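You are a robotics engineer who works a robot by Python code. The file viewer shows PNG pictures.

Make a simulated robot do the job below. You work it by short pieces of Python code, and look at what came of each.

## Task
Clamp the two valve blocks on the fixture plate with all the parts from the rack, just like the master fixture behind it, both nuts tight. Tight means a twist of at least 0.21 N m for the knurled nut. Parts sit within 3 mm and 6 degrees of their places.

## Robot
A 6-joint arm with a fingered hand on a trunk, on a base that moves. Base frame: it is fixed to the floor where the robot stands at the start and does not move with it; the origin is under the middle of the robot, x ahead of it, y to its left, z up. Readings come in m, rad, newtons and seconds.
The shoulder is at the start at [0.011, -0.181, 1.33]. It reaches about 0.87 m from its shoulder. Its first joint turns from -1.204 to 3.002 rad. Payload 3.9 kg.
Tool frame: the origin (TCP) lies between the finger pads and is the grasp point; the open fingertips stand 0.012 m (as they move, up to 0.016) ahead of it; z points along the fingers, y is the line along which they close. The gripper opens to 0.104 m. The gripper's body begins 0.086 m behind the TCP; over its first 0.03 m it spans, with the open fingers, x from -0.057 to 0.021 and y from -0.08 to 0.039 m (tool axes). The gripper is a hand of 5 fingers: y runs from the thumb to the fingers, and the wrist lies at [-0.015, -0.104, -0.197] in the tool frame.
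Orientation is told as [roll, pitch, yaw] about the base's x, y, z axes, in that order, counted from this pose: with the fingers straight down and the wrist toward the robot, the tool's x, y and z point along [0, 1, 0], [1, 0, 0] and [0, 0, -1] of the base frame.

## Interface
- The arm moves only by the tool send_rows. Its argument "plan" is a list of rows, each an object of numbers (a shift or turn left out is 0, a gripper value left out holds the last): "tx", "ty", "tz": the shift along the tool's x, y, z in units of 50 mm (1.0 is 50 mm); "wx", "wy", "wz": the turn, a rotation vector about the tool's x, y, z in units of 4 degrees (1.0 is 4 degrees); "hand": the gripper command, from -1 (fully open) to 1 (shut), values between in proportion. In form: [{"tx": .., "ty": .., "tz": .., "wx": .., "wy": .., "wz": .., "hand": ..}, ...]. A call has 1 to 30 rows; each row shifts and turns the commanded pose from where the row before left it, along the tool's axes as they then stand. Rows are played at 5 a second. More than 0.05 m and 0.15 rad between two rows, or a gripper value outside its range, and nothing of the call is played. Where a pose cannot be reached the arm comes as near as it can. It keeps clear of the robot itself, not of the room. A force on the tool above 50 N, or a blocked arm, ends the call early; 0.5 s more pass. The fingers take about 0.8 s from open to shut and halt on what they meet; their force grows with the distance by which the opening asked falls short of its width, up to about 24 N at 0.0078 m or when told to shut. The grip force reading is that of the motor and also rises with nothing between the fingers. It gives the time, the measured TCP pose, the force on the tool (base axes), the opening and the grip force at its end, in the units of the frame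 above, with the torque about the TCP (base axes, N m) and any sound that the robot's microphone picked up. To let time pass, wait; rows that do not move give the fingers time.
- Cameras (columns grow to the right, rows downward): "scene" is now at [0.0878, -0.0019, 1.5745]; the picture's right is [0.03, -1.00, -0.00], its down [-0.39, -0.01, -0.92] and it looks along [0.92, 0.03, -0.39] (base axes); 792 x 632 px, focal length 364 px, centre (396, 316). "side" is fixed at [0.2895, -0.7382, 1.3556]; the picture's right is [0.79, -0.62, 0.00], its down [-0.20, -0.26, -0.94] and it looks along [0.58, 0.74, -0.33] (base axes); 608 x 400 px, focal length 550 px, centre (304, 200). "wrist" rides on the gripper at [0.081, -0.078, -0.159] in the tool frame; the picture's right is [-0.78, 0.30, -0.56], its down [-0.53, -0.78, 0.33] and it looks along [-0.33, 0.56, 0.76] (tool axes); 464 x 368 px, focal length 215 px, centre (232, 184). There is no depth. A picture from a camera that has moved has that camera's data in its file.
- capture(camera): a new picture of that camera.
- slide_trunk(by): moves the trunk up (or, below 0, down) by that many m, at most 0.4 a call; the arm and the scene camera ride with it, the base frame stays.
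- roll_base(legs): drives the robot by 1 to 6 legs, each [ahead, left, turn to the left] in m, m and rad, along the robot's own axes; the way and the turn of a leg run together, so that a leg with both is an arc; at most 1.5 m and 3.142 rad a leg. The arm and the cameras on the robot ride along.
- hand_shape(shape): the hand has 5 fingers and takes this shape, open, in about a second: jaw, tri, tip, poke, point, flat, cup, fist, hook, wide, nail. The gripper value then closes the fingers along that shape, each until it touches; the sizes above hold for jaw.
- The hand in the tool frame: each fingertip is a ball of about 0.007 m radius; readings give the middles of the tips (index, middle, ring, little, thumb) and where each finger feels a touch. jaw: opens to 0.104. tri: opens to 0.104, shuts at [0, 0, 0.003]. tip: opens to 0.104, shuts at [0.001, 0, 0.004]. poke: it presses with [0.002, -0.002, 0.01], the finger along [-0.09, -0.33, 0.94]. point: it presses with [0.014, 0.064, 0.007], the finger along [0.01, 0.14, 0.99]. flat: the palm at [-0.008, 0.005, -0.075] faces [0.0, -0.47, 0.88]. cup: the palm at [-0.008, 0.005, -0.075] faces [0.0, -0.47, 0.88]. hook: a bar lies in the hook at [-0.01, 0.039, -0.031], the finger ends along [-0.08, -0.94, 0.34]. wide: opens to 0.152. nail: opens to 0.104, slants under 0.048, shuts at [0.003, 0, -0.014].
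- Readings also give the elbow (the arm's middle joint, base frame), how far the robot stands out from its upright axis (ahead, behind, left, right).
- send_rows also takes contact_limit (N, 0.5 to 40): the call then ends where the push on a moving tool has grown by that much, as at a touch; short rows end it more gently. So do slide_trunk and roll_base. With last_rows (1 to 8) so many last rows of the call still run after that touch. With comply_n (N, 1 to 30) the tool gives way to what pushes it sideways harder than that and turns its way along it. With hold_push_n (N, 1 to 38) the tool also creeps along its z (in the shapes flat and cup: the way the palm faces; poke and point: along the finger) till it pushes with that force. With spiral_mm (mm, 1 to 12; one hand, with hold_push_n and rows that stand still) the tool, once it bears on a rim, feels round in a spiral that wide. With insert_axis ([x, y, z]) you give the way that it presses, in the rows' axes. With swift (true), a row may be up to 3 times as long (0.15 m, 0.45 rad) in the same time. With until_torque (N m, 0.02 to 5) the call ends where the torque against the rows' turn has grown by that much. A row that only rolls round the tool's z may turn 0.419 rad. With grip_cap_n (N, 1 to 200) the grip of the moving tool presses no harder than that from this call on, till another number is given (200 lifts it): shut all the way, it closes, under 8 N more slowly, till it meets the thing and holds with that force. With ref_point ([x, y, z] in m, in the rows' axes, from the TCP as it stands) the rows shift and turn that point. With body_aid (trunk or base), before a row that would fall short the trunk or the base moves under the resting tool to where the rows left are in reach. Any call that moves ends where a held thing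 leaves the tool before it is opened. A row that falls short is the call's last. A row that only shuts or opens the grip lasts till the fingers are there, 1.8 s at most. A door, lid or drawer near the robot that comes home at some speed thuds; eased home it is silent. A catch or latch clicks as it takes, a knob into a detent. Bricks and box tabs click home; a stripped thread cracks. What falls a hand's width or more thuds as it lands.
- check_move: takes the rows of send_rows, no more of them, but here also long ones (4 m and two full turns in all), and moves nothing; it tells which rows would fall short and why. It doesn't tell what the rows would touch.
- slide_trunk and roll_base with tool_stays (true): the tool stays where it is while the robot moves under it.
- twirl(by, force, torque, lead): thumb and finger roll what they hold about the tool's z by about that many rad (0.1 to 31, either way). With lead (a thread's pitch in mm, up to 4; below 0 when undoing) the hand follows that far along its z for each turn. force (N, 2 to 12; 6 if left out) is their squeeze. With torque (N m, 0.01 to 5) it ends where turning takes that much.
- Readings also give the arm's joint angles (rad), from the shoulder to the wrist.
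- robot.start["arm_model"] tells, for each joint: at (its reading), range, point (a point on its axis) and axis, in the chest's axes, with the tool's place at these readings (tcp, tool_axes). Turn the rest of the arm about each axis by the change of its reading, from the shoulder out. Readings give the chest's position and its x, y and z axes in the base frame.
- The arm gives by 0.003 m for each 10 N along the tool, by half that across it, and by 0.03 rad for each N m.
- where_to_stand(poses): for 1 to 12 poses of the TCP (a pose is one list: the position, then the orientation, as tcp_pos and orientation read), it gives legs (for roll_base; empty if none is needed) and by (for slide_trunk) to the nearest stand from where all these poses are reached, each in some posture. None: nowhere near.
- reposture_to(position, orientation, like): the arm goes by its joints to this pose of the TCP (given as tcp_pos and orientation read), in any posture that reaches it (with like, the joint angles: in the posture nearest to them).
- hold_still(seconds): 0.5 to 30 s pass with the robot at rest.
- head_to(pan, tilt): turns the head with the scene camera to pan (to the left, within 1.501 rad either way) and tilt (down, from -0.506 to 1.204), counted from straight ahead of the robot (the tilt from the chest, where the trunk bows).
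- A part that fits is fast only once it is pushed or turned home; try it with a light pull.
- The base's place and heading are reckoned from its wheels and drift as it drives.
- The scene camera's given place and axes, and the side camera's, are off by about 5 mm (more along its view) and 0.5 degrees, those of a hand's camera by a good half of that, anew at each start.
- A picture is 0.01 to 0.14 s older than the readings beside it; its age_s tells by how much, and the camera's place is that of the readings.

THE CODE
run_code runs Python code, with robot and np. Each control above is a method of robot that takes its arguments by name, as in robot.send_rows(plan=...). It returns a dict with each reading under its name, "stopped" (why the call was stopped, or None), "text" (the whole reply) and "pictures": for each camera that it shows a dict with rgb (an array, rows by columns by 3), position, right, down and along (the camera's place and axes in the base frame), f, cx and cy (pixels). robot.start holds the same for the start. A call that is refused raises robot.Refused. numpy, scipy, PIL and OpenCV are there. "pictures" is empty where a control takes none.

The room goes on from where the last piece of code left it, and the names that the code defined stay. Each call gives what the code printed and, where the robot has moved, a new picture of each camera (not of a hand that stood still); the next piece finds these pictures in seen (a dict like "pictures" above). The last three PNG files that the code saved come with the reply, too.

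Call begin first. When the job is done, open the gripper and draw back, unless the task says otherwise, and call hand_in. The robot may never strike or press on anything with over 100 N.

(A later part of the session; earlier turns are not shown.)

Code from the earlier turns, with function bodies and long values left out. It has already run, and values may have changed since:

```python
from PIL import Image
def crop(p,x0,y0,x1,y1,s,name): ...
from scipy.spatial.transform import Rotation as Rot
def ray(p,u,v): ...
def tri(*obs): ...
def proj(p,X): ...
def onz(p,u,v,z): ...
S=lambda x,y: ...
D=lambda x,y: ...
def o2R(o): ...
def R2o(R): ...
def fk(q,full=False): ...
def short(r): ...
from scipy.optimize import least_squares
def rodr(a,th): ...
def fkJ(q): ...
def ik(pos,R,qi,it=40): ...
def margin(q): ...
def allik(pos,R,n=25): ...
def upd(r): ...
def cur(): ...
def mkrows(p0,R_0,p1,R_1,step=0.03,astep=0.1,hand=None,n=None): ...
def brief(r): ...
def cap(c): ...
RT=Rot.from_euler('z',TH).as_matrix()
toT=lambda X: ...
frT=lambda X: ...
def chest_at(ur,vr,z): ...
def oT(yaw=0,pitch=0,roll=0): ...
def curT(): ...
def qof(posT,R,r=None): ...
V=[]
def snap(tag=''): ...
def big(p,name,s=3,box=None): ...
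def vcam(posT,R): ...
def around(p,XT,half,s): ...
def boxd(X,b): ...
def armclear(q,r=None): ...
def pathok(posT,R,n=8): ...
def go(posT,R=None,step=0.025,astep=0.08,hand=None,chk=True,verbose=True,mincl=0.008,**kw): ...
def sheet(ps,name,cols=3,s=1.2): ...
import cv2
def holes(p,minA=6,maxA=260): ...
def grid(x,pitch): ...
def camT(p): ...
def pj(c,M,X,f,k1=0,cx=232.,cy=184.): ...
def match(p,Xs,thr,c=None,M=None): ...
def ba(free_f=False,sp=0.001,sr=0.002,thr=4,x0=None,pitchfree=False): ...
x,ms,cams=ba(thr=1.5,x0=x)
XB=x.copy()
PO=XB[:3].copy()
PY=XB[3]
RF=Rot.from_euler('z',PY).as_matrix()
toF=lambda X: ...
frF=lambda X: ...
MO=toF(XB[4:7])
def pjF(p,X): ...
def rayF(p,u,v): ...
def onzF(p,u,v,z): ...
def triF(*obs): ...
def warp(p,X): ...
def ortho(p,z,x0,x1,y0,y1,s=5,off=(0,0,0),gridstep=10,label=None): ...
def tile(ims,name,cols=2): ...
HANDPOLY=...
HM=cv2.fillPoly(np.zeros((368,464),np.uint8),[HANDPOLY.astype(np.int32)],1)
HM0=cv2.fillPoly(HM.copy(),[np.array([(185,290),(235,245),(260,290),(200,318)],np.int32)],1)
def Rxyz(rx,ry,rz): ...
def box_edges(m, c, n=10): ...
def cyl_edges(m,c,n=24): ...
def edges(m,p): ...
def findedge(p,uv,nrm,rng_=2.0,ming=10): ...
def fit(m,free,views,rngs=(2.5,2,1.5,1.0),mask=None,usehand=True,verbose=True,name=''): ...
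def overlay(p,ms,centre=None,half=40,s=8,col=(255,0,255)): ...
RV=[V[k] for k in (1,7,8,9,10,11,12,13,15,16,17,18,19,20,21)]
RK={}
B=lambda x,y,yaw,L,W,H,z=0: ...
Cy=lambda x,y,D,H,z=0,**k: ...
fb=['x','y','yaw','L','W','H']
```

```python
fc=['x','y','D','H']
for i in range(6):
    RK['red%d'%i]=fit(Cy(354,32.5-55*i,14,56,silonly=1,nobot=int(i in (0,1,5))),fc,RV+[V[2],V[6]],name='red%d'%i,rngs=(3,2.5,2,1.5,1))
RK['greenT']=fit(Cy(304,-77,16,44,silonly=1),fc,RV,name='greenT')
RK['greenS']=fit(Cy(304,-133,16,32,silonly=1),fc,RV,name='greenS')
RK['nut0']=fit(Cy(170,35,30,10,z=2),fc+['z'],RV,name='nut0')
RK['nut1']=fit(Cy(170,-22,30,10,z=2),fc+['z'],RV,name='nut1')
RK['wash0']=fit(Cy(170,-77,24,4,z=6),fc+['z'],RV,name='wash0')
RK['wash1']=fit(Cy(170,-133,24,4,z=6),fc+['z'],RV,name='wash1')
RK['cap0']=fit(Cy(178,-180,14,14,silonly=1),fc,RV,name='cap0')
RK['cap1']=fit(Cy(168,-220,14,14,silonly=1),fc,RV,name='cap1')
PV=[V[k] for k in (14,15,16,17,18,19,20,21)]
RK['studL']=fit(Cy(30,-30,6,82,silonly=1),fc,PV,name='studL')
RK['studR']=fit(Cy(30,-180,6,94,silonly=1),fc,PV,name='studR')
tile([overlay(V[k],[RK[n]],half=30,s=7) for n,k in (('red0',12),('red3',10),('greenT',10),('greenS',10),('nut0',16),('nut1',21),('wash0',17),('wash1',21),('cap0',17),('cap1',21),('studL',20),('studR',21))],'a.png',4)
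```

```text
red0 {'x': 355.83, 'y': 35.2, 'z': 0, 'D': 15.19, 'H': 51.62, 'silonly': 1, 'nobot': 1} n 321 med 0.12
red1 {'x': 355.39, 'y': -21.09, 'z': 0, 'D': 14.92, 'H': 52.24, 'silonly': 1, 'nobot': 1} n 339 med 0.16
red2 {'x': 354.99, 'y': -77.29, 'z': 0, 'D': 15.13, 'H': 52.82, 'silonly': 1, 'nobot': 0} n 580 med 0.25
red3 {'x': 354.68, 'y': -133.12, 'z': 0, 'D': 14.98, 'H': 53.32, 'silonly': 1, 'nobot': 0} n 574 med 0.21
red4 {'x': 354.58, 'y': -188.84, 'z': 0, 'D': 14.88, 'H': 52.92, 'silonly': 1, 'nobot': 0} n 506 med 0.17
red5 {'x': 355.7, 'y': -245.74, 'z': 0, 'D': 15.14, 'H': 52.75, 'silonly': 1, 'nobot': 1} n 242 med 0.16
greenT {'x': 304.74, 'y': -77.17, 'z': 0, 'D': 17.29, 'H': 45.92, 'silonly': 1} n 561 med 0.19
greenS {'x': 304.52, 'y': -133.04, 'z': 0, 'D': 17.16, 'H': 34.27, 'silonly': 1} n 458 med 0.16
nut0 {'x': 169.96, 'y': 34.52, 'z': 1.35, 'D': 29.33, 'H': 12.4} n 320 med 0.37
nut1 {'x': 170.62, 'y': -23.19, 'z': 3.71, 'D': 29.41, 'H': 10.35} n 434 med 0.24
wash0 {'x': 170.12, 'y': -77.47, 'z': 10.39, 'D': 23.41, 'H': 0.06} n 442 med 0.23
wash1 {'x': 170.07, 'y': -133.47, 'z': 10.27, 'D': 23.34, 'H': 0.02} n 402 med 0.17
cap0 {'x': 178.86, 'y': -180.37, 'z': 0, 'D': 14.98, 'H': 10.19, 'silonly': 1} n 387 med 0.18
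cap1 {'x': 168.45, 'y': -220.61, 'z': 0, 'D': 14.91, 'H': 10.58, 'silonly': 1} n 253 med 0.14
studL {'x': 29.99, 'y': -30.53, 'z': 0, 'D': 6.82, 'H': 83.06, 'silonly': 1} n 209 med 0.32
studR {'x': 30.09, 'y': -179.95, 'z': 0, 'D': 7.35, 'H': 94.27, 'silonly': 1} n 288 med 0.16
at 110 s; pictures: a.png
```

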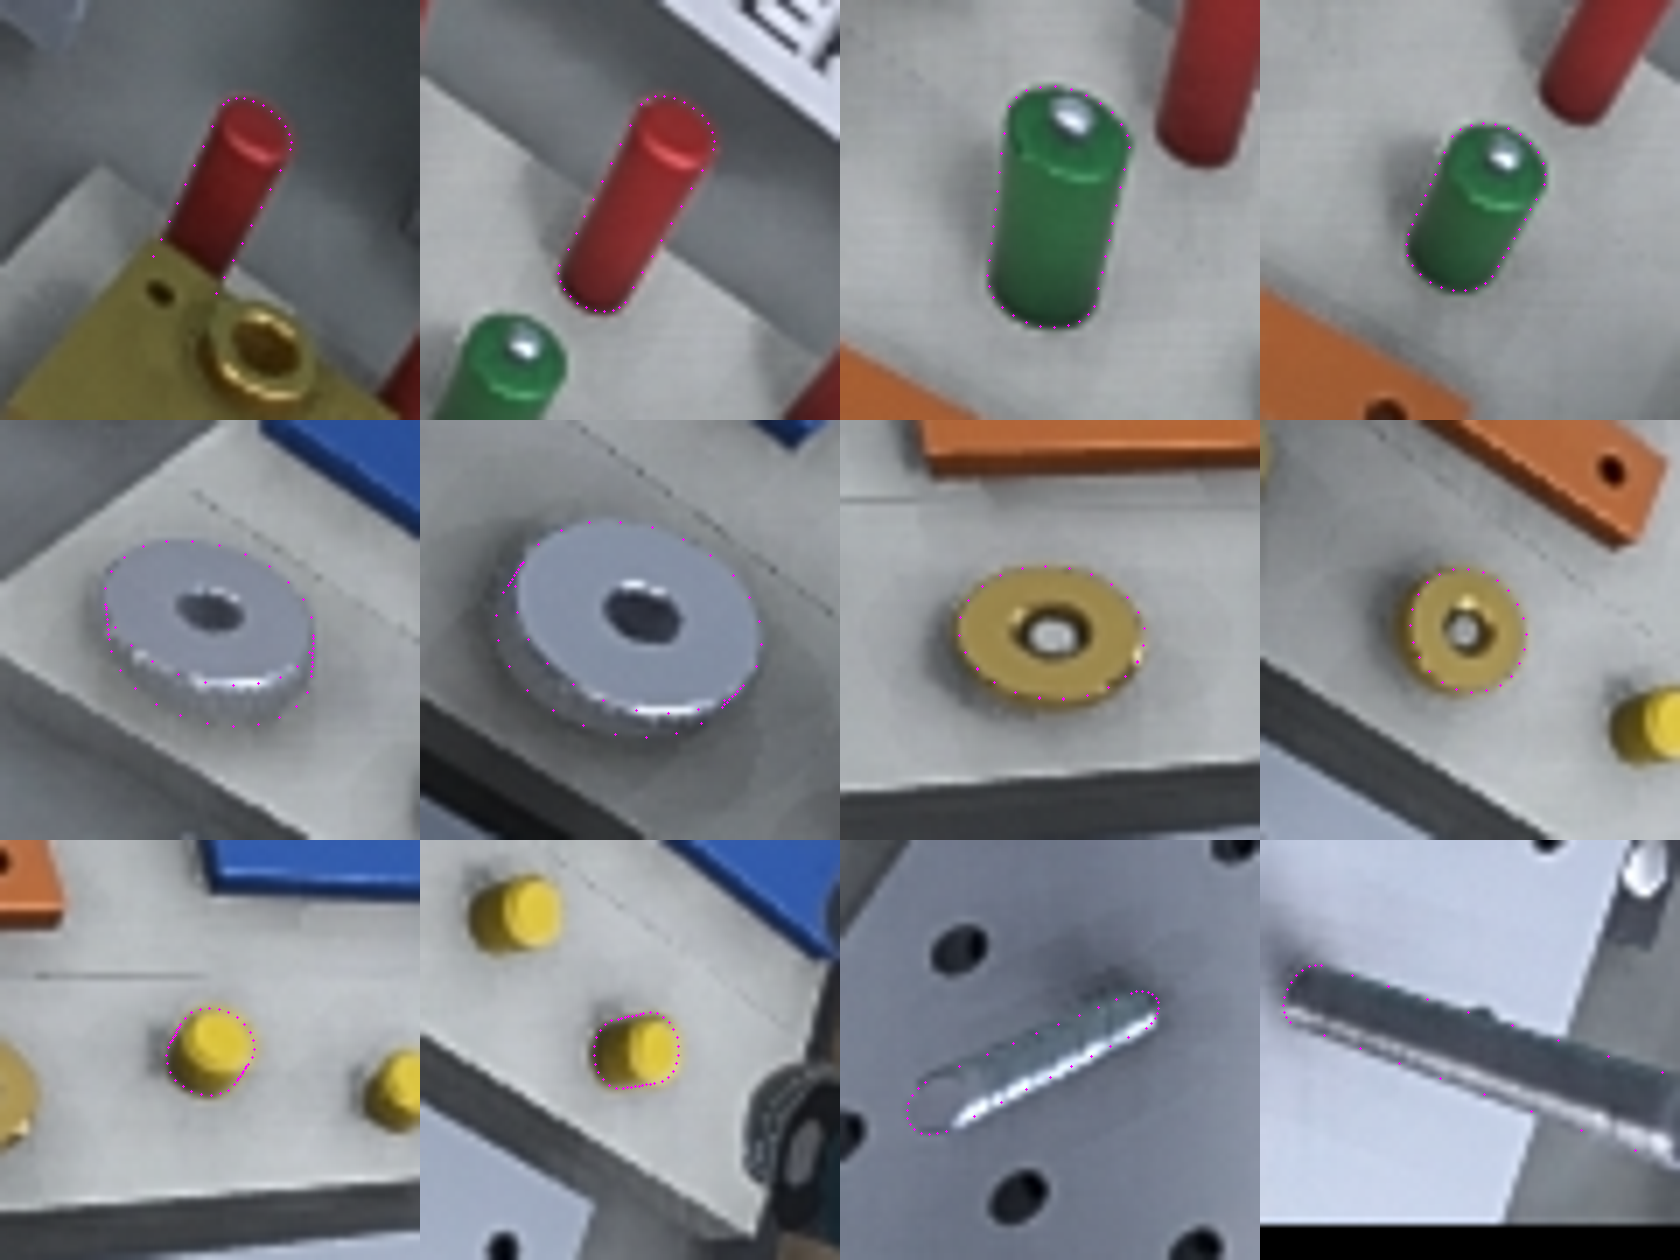

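```python
MV=[V[k] for k in (1,2,3,4,5,6,7,8,9,10,11,12)]
def M_(m):
    m=dict(m);m['x']+=MO[0];m['y']+=MO[1];m['z']+=MO[2];return m
def rel(m): return {k:round(v-(MO['xyz'.index(k)] if k in 'xyz' else 0),2) for k,v in m.items()}
MS={}
def mf(n,m,free,**k):
    MS[n]=fit(M_(m),free,MV,verbose=False,**k);print(n,rel(MS[n]))
mf('alu',B(85,-37,0,56,60,24,8),['x','y','z','yaw'])
mf('brass',B(85,-173,0,56,60,36,8),['x','y','z','yaw'])
mf('padL',B(90,-45,0,36,80,8),['x','y','yaw','H'],mask=lambda X,p:X[:,1]<-72)
mf('padR',B(90,-165,0,36,80,8),['x','y','yaw','H'],mask=lambda X,p:X[:,1]>-138)
mf('strapL',B(35,-30,0,94,22,8,32),['x','y','z','yaw'])
mf('strapR',B(35,-180,0,94,22,8,44),['x','y','z','yaw'])
for n,(a,b) in dict(r0=(60,0),r1=(120,-30),r2=(120,-60),r3=(120,-150),r4=(120,-180),r5=(60,-210)).items():
    mf(n,Cy(a,b,15,53,silonly=1,nobot=1),['x','y','H'],mask=lambda X,p:X[:,2]>MO[2]+42)
mf('nutL',Cy(30,-30,30,10,z=50),['x','y','z','H'],rngs=(4,3,2,1))
mf('nutR',Cy(30,-180,30,10,z=62),['x','y','z','H'],rngs=(4,3,2,1))
mf('capL',Cy(30,-30,14.5,12,z=72,silonly=1),['x','y','z','H'],rngs=(4,3,2,1))
mf('capR',Cy(30,-180,14.5,12,z=84,silonly=1),['x','y','z','H'],rngs=(4,3,2,1))
Lm=[MS[n] for n in ('alu','padL','strapL','r0','r1','r2','nutL','capL')];Rm=[MS[n] for n in ('brass','padR','strapR','r3','r4','r5','nutR','capR')]
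tile([overlay(V[7],Lm,MO+[50,-30,45],half=55,s=7),overlay(V[7],Rm,MO+[50,-180,45],half=55,s=7),overlay(V[3],Lm,MO+[50,-30,45],half=55,s=7),overlay(V[6],Rm,MO+[50,-180,45],half=55,s=7)],'a.png')
```

```text
alu {'x': np.float64(84.03), 'y': np.float64(-38.25), 'z': np.float64(9.93), 'yaw': 0.07, 'L': 56, 'W': 60, 'H': 24}
brass {'x': np.float64(83.48), 'y': np.float64(-171.52), 'z': np.float64(12.05), 'yaw': -0.1, 'L': 56, 'W': 60, 'H': 36}
padL {'x': np.float64(90.72), 'y': np.float64(-44.63), 'z': np.float64(0.0), 'yaw': 0.48, 'L': 36, 'W': 80, 'H': 8.46}
padR {'x': np.float64(90.57), 'y': np.float64(-165.34), 'z': np.float64(0.0), 'yaw': -0.79, 'L': 36, 'W': 80, 'H': 8.01}
strapL {'x': np.float64(35.37), 'y': np.float64(-29.82), 'z': np.float64(36.46), 'yaw': 0.35, 'L': 94, 'W': 22, 'H': 8}
strapR {'x': np.float64(34.83), 'y': np.float64(-180.25), 'z': np.float64(49.43), 'yaw': -0.28, 'L': 94, 'W': 22, 'H': 8}
r0 {'x': np.float64(59.69), 'y': np.float64(-0.01), 'z': np.float64(0.0), 'D': 15, 'H': 54.92, 'silonly': 1, 'nobot': 1}
r1 {'x': np.float64(119.43), 'y': np.float64(-30.04), 'z': np.float64(0.0), 'D': 15, 'H': 55.22, 'silonly': 1, 'nobot': 1}
r2 {'x': np.float64(119.75), 'y': np.float64(-59.92), 'z': np.float64(0.0), 'D': 15, 'H': 54.87, 'silonly': 1, 'nobot': 1}
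r3 {'x': np.float64(119.54), 'y': np.float64(-149.82), 'z': np.float64(0.0), 'D': 15, 'H': 55.14, 'silonly': 1, 'nobot': 1}
r4 {'x': np.float64(119.69), 'y': np.float64(-179.78), 'z': np.float64(0.0), 'D': 15, 'H': 54.99, 'silonly': 1, 'nobot': 1}
r5 {'x': np.float64(59.34), 'y': np.float64(-209.73), 'z': np.float64(0.0), 'D': 15, 'H': 55.28, 'silonly': 1, 'nobot': 1}
nutL {'x': np.float64(30.34), 'y': np.float64(-29.72), 'z': np.float64(55.47), 'D': 30, 'H': 2.14}
nutR {'x': np.float64(29.79), 'y': np.float64(-179.9), 'z': np.float64(69.89), 'D': 30, 'H': 0.03}
capL {'x': np.float64(29.22), 'y': np.float64(-30.13), 'z': np.float64(73.39), 'D': 14.5, 'H': 13.85, 'silonly': 1}
capR {'x': np.float64(29.47), 'y': np.float64(-180.05), 'z': np.float64(85.35), 'D': 14.5, 'H': 13.57, 'silonly': 1}
at 110 s; pictures: a.png
```

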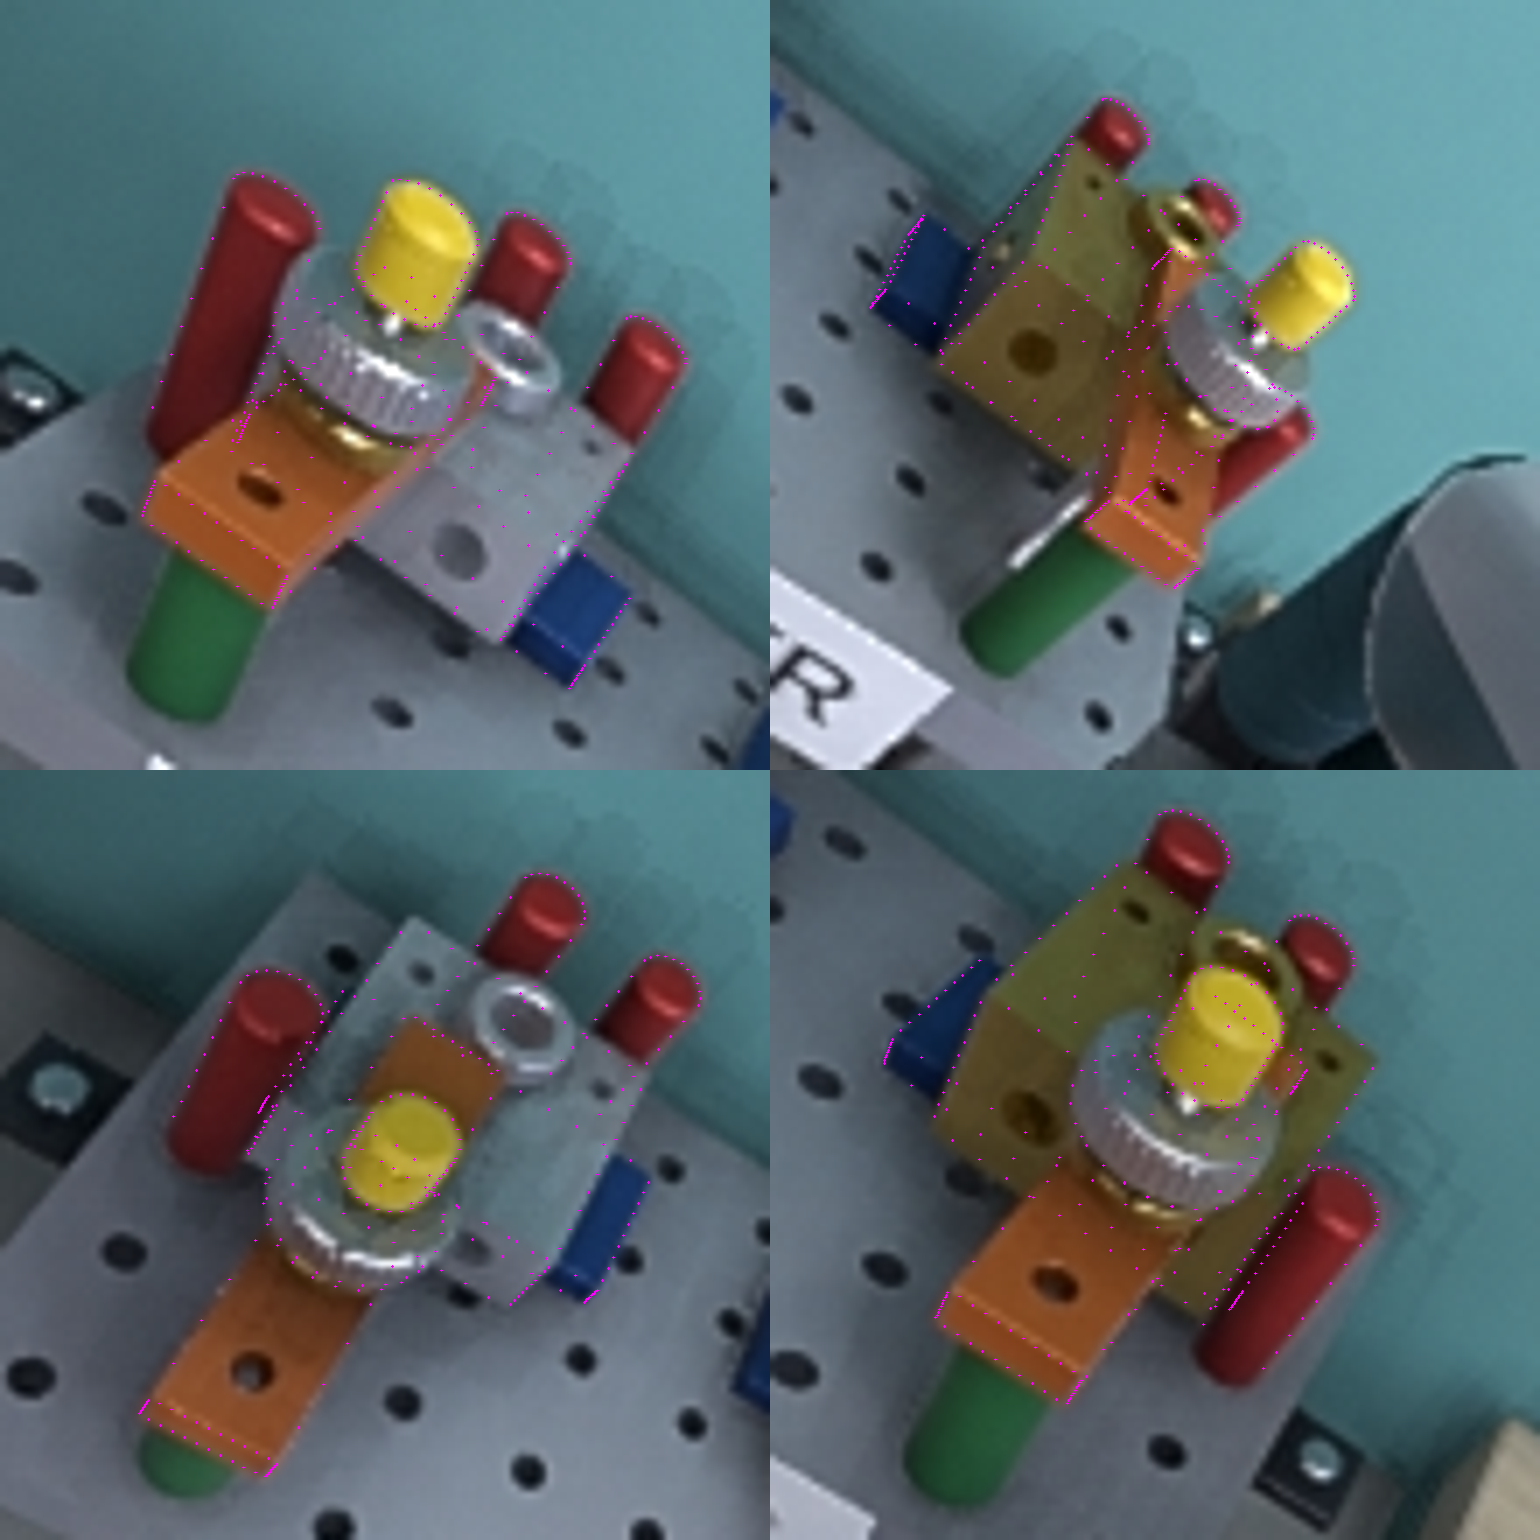

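```python
for n in ('padL','padR','strapF','strapN','brass','alu'):
    m=dict(RK[n]);m['z']=-2;m['H']+=2
    RK[n]=fit(m,fb+['z'],RV,name=n,rngs=(2,1.5,1,1))
for n in ('red2','red3','red4','greenT','greenS','cap0','cap1'):
    m=dict(RK[n]);m['z']=-2;m['H']+=2
    RK[n]=fit(m,fc+['z'],RV,name=n,rngs=(2,1.5,1,1))
mf('alu',B(85,-37,0,56,60,26,10),['x','y','z','yaw','H'])
mf('brass',B(85,-173,0,56,60,38,10),['x','y','z','yaw','H'])
mf('padL',B(90,-45,0,36,80,10),['x','y','yaw','H'],mask=lambda X,p:X[:,1]<-72)
mf('padR',B(90,-165,0,36,80,10),['x','y','yaw','H'],mask=lambda X,p:X[:,1]>-138)
mf('strapL',B(35,-30,0,94,22,9,36),['x','y','z','yaw','H'])
mf('strapR',B(35,-180,0,94,22,9,48),['x','y','z','yaw','H'])
def elev(p,x,y0,y1,z0,z1,s=6,off=(0,0,0),label=None):
    zs=z1-(np.arange(int((z1-z0)*s))+0.5)/s; ys=y1-(np.arange(int((y1-y0)*s))+0.5)/s
    Z,Y=np.meshgrid(zs,ys,indexing='ij');im=np.ascontiguousarray(warp(p,np.stack([np.full(Z.shape,x),Y,Z],-1)+off))
    for zz in range(int(np.ceil(z0/10))*10,int(z1)+1,10):
        for yy in range(int(np.ceil(y0/10))*10,int(y1)+1,10): cv2.drawMarker(im,(int((y1-yy)*s),int((z1-zz)*s)),(255,255,255),cv2.MARKER_CROSS,5,1)
        cv2.putText(im,str(zz),(0,int((z1-zz)*s)+4),0,0.4,(255,255,0),1)
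    return im
tile([ortho(V[9],7,200,280,-165,-50,7,label='9'),ortho(V[8],7,200,280,-165,-50,7,label='8'),ortho(V[10],7,200,280,-165,-50,7,label='10'),ortho(V[18],7,200,280,-165,-50,7,label='18')],'a.png')
```

```text
padL {'x': 237.48, 'y': 19.86, 'z': -1.29, 'yaw': 0.05, 'L': 35.48, 'W': 79.43, 'H': 8.34} n 745 med 0.13
padR {'x': 237.78, 'y': -230.72, 'z': -1.81, 'yaw': 0.12, 'L': 35.66, 'W': 80.12, 'H': 8.72} n 811 med 0.15
strapF {'x': 261.48, 'y': -106.42, 'z': -1.67, 'yaw': 2.75, 'L': 21.9, 'W': 93.6, 'H': 8.67} n 949 med 0.11
strapN {'x': 217.92, 'y': -110.35, 'z': -1.77, 'yaw': 4.03, 'L': 21.73, 'W': 93.73, 'H': 8.83} n 1048 med 0.12
brass {'x': 302.17, 'y': 9.89, 'z': -2.14, 'yaw': -0.14, 'L': 56.23, 'W': 60.01, 'H': 37.89} n 821 med 0.1
alu {'x': 302.11, 'y': -225.74, 'z': 0.93, 'yaw': 3.09, 'L': 56.02, 'W': 60.43, 'H': 22.87} n 670 med 0.13
red2 {'x': 355.14, 'y': -77.16, 'z': -1.86, 'D': 14.78, 'H': 54.68, 'silonly': 1, 'nobot': 0} n 511 med 0.16
red3 {'x': 355.02, 'y': -133.11, 'z': -1.67, 'D': 14.69, 'H': 54.78, 'silonly': 1, 'nobot': 0} n 492 med 0.12
red4 {'x': 355.19, 'y': -189.08, 'z': -1.78, 'D': 14.73, 'H': 54.21, 'silonly': 1, 'nobot': 0} n 426 med 0.09
greenT {'x': 305.19, 'y': -77.14, 'z': -1.66, 'D': 17.13, 'H': 47.19, 'silonly': 1} n 562 med 0.12
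greenS {'x': 305.27, 'y': -133.16, 'z': -1.75, 'D': 17.12, 'H': 35.15, 'silonly': 1} n 459 med 0.1
cap0 {'x': 179.0, 'y': -180.53, 'z': -1.63, 'D': 14.81, 'H': 11.62, 'silonly': 1} n 389 med 0.13
cap1 {'x': 168.52, 'y': -220.84, 'z': -1.57, 'D': 14.77, 'H': 11.93, 'silonly': 1} n 255 med 0.1
alu {'x': np.float64(83.74), 'y': np.float64(-38.29), 'z': np.float64(9.91), 'yaw': 0.08, 'L': 56, 'W': 60, 'H': 26.29}
brass {'x': np.float64(83.61), 'y': np.float64(-171.57), 'z': np.float64(10.14), 'yaw': -0.14, 'L': 56, 'W': 60, 'H': 38.01}
padL {'x': np.float64(90.72), 'y': np.float64(-44.64), 'z': np.float64(0.0), 'yaw': 0.44, 'L': 36, 'W': 80, 'H': 8.48}
padR {'x': np.float64(90.57), 'y': np.float64(-165.34), 'z': np.float64(0.0), 'yaw': -0.79, 'L': 36, 'W': 80, 'H': 8.0}
strapL {'x': np.float64(35.12), 'y': np.float64(-29.85), 'z': np.float64(36.23), 'yaw': 0.3, 'L': 94, 'W': 22, 'H': 9.12}
strapR {'x': np.float64(34.99), 'y': np.float64(-180.28), 'z': np.float64(48.31), 'yaw': -0.27, 'L': 94, 'W': 22, 'H': 9.27}
at 110 s; pictures: a.png
```

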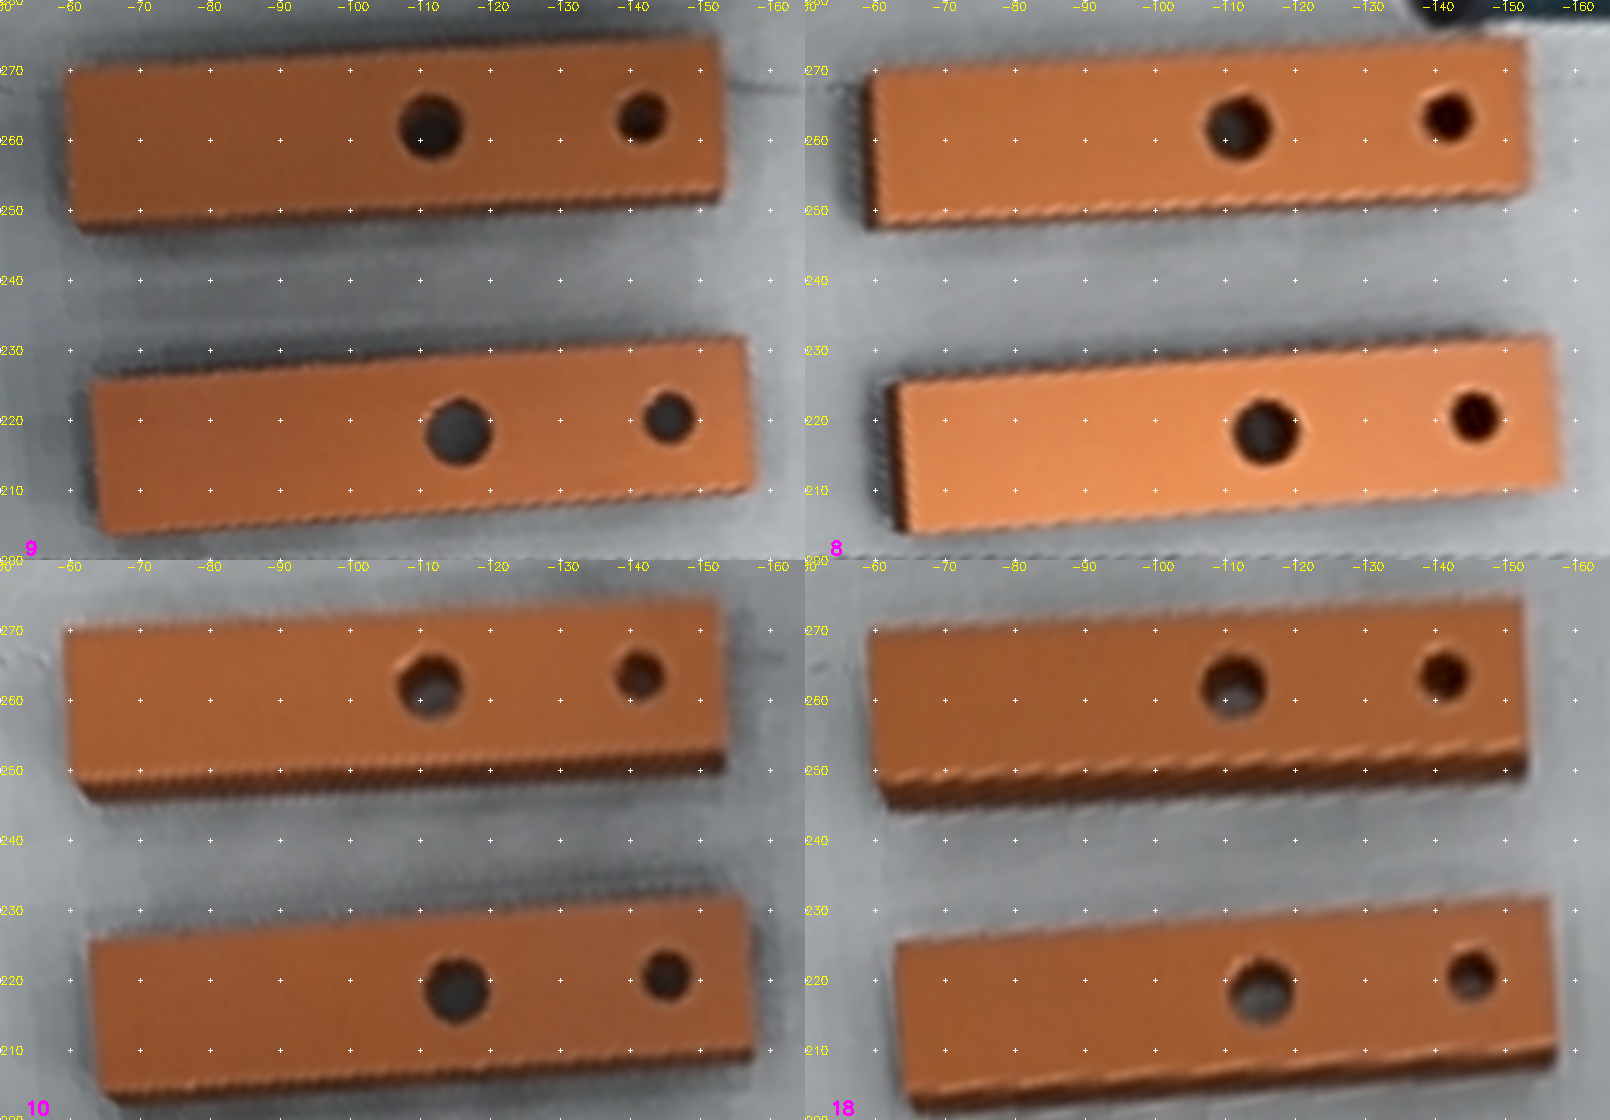

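```python
for n in ('red0','red1','red5'): RK[n]['z']=-2;RK[n]['H']=55
RK['alu']['z']=-2;RK['alu']['H']=26
r=upd(robot.hand_shape(shape='tri'))
go((0.88,0.0,1.06),oT(-0.55,0,0.3))
def toolplane(p,r,x=0,y0=-75,y1=75,z0=-110,z1=25,s=4,label=''):
    ys=y0+(np.arange(int((y1-y0)*s))+0.5)/s; zs=z0+(np.arange(int((z1-z0)*s))+0.5)/s
    Z,Y=np.meshgrid(zs,ys,indexing='ij');X=np.stack([np.full(Z.shape,x),Y,Z],-1)/1000
    W=X@o2R(r['orientation']).T+r['tcp_pos'];uv=proj(p,W.reshape(-1,3)).reshape(*Z.shape,2).astype(np.float32)-0.5
    im=np.ascontiguousarray(cv2.remap(p['rgb'],uv[...,0],uv[...,1],cv2.INTER_CUBIC))
    for zz in range(-110,21,10):
        for yy in range(-70,71,10): cv2.drawMarker(im,(int((yy-y0)*s),int((zz-z0)*s)),(255,255,0) if yy*zz else (255,0,0),cv2.MARKER_CROSS,4,1)
        cv2.putText(im,str(zz),(0,int((zz-z0)*s)+4),0,0.4,(255,255,0),1)
    for t in np.array(r['fingertips'])[[0,1,4]]*1000: cv2.circle(im,(int((t[1]-y0)*s),int((t[2]-z0)*s)),7*s,(255,0,255),1)
    cv2.putText(im,label,(40,20),0,0.6,(255,0,255),2)
    return im
hcmd=lambda w:float(np.clip(1-2*w/104.,-1,1))
ims=[]
for w in (80,60,46,36,24,15):
    r=upd(robot.send_rows(plan=[{'hand':hcmd(w)},{},{}]));print(w,r['opening'],np.array(r['fingertips'])[[0,1,4]].ravel()*1000)
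    ims.append(toolplane(cap('side'),r,label=str(w)))
tile(ims,'a.png',3)
```

```text
go [0.8792 0.0003 1.06  ] [ 0.303  0.    -0.554] err [-0.8  0.3 -0. ] F [0.0, 0.1, -0.9] stop None open 0.0978
80 0.0801 [  9.4  46.7   4.7  -8.6  46.2   3.4  -0.3 -47.3   3.8]
60 0.0594 [  7.5  36.8   4.1  -8.7  36.9   4.2   0.7 -37.8   2.7]
46 0.0454 [  7.1  29.4   3.3  -9.   30.2   4.3   0.4 -29.8   3.5]
36 0.0351 [  8.8  25.4   4.1  -8.7  25.7   3.6  -0.6 -25.9   2.7]
24 0.0243 [  8.2  18.2   3.9  -9.3  18.6   4.1   0.4 -20.4   2.5]
15 0.0127 [  7.9  13.6   3.6  -8.9  14.4   4.6  -0.2 -14.9   3.1]
at 122 s; pictures: scene, wrist, side, a.png
```

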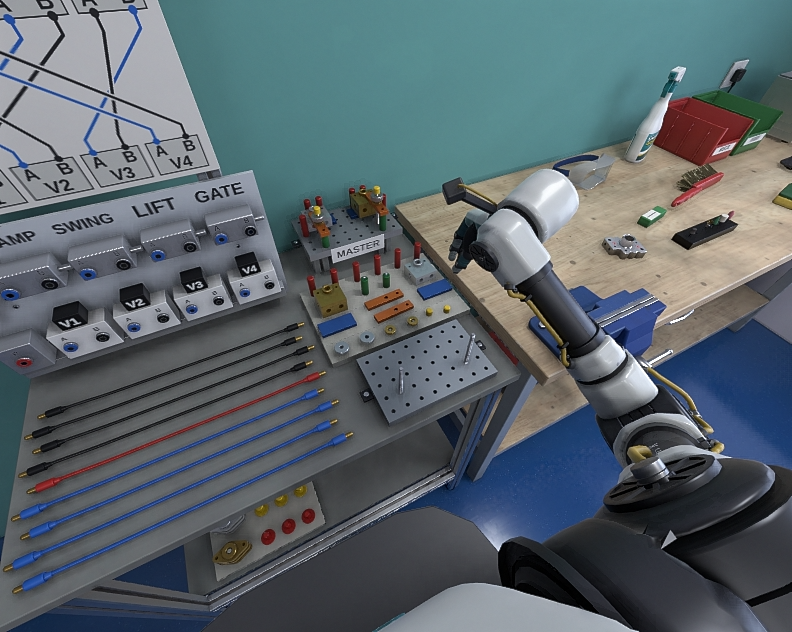

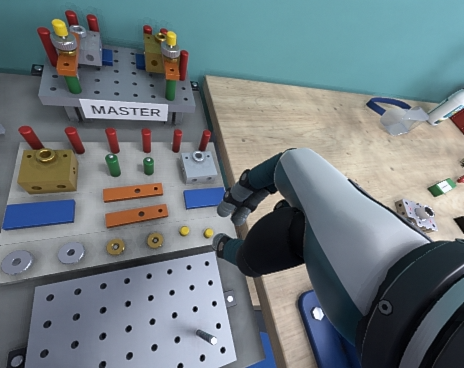

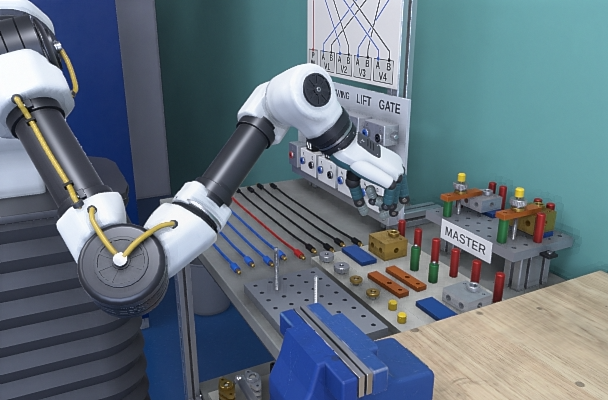

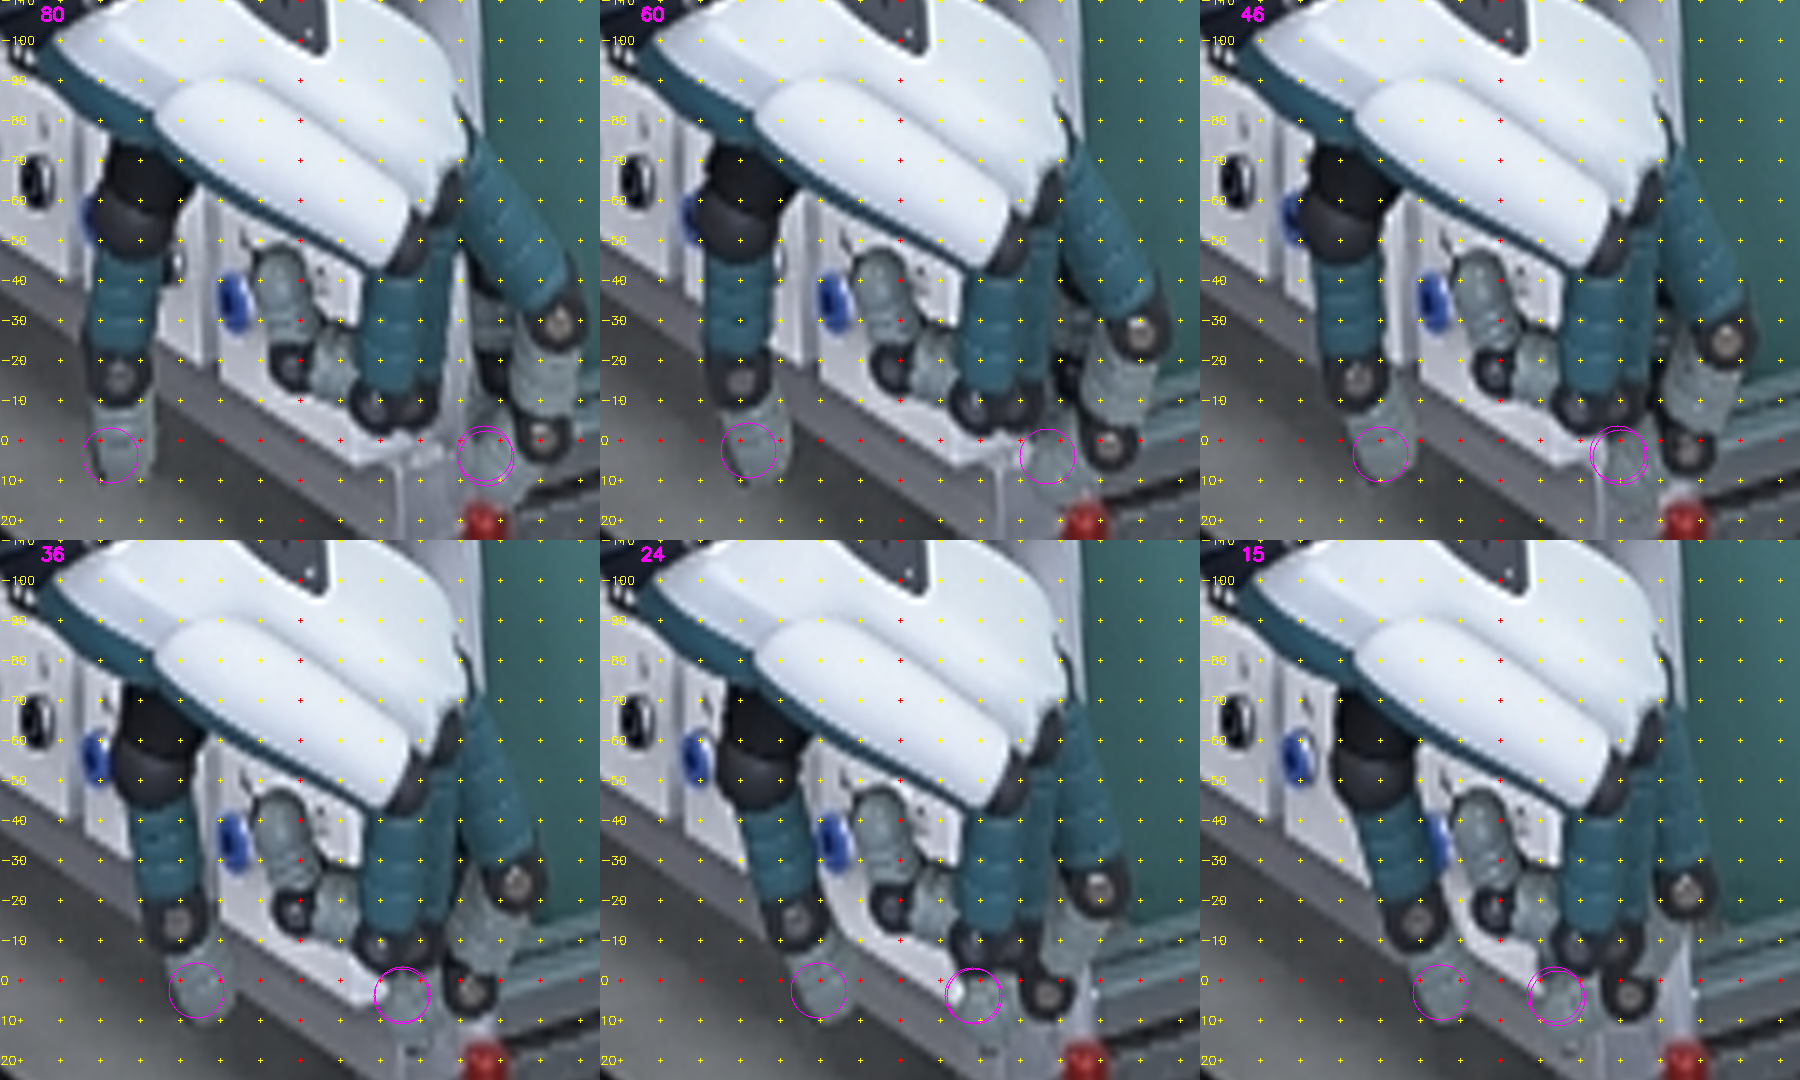

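```python
print(toT(seen['side']['position']))
X=np.array([0.90,0.04,1.06])
d=toT(seen['side']['position'])-X;d/=np.linalg.norm(d)
Rw=oT(-np.arctan2(-d[0],-d[1]),0,-np.arcsin(d[2]));print(RT.T@Rw[:,0],d,pathok(X,Rw))
go(X,Rw)
out=[]
for sh in ('tri','tip','jaw'):
    r=upd(robot.hand_shape(shape=sh));ims=[]
    for w in (88,66,46,36,24,15):
        r=upd(robot.send_rows(plan=[{'hand':hcmd(w)},{},{}]));print(sh,w,r['opening'],np.array(r['fingertips'])[[0,1,4]].ravel()*1000)
        ims.append(toolplane(cap('side'),r,label=sh+str(w),z0=-80))
    tile(ims,sh+'.png',3)
```

```text
[ 0.433  -0.6642  1.3556]
[ 0.5216  0.7867 -0.3302] [-0.5216 -0.7867  0.3302] (0.08, array([ 0.618 , -0.0373,  0.    ,  1.7401, -0.6481, -1.8418,  0.1398]), (0.091, 'elbow', 'work'))
go [0.9009 0.0385 1.0581] [-0.34  -0.001 -0.583] err [ 0.9 -1.5 -1.9] F [-0.4, 0.2, 0.4] stop None open 0.0128
tri 88 0.088 [  8.9  50.9   4.1  -8.6  51.5   4.    0.1 -52.    3.6]
tri 66 0.0663 [  9.2  39.5   4.8  -9.2  40.2   3.5  -0.3 -41.3   3. ]
tri 46 0.0455 [  8.5  29.6   5.   -9.5  29.    2.5   0.2 -30.    4.1]
tri 36 0.0341 [  9.   25.4   3.8  -9.1  25.3   4.1   0.2 -26.3   3.7]
tri 24 0.0232 [  9.2  18.7   4.2  -9.3  18.5   3.6   0.5 -20.3   3. ]
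tri 15 0.0148 [  7.9  13.7   4.2  -8.3  14.6   3.8  -0.5 -15.9   2.8]
tip 88 0.0855 [  0.1  51.2   3.3 -10.   -3.7 -47.1   0.2 -51.4   2.9]
tip 66 0.0658 [ -0.8  39.6   3.8 -10.   -3.7 -47.1  -0.3 -41.6   2.6]
tip 46 0.0443 [  0.8  29.3   3.8 -10.   -3.7 -47.1  -0.4 -31.4   2.8]
tip 36 0.0336 [ -0.3  25.2   4.1 -10.   -3.7 -47.1  -1.3 -24.9   2.9]
tip 24 0.0237 [  0.2  19.3   3.6 -10.   -3.7 -47.1   0.3 -19.4   2.8]
tip 15 0.0143 [  1.1  14.2   4.5 -10.   -3.7 -47.1  -0.1 -15.2   3.2]
jaw 88 0.0919 [  5.7  49.1   5.9 -11.3  51.7   4.    0.  -52.2   2.7]
jaw 66 0.0665 [  5.8  41.1   4.  -11.4  40.4   4.7  -0.2 -40.7   3. ]
jaw 46 0.046 [  6.2  30.2   3.5 -11.3  29.5   4.2  -0.3 -30.4   2.8]
jaw 36 0.0358 [  6.4  25.    4.2 -11.1  25.1   3.8   0.3 -26.2   2.8]
jaw 24 0.024 [  6.   18.6   4.1 -10.7  19.1   4.2   0.  -19.3   3.4]
jaw 15 0.0129 [  4.9  13.2   4.  -10.3  13.9   4.3   0.2 -12.    1.6]
at 150 s; pictures: scene, wrist, side, tri.png, tip.png, jaw.png
```

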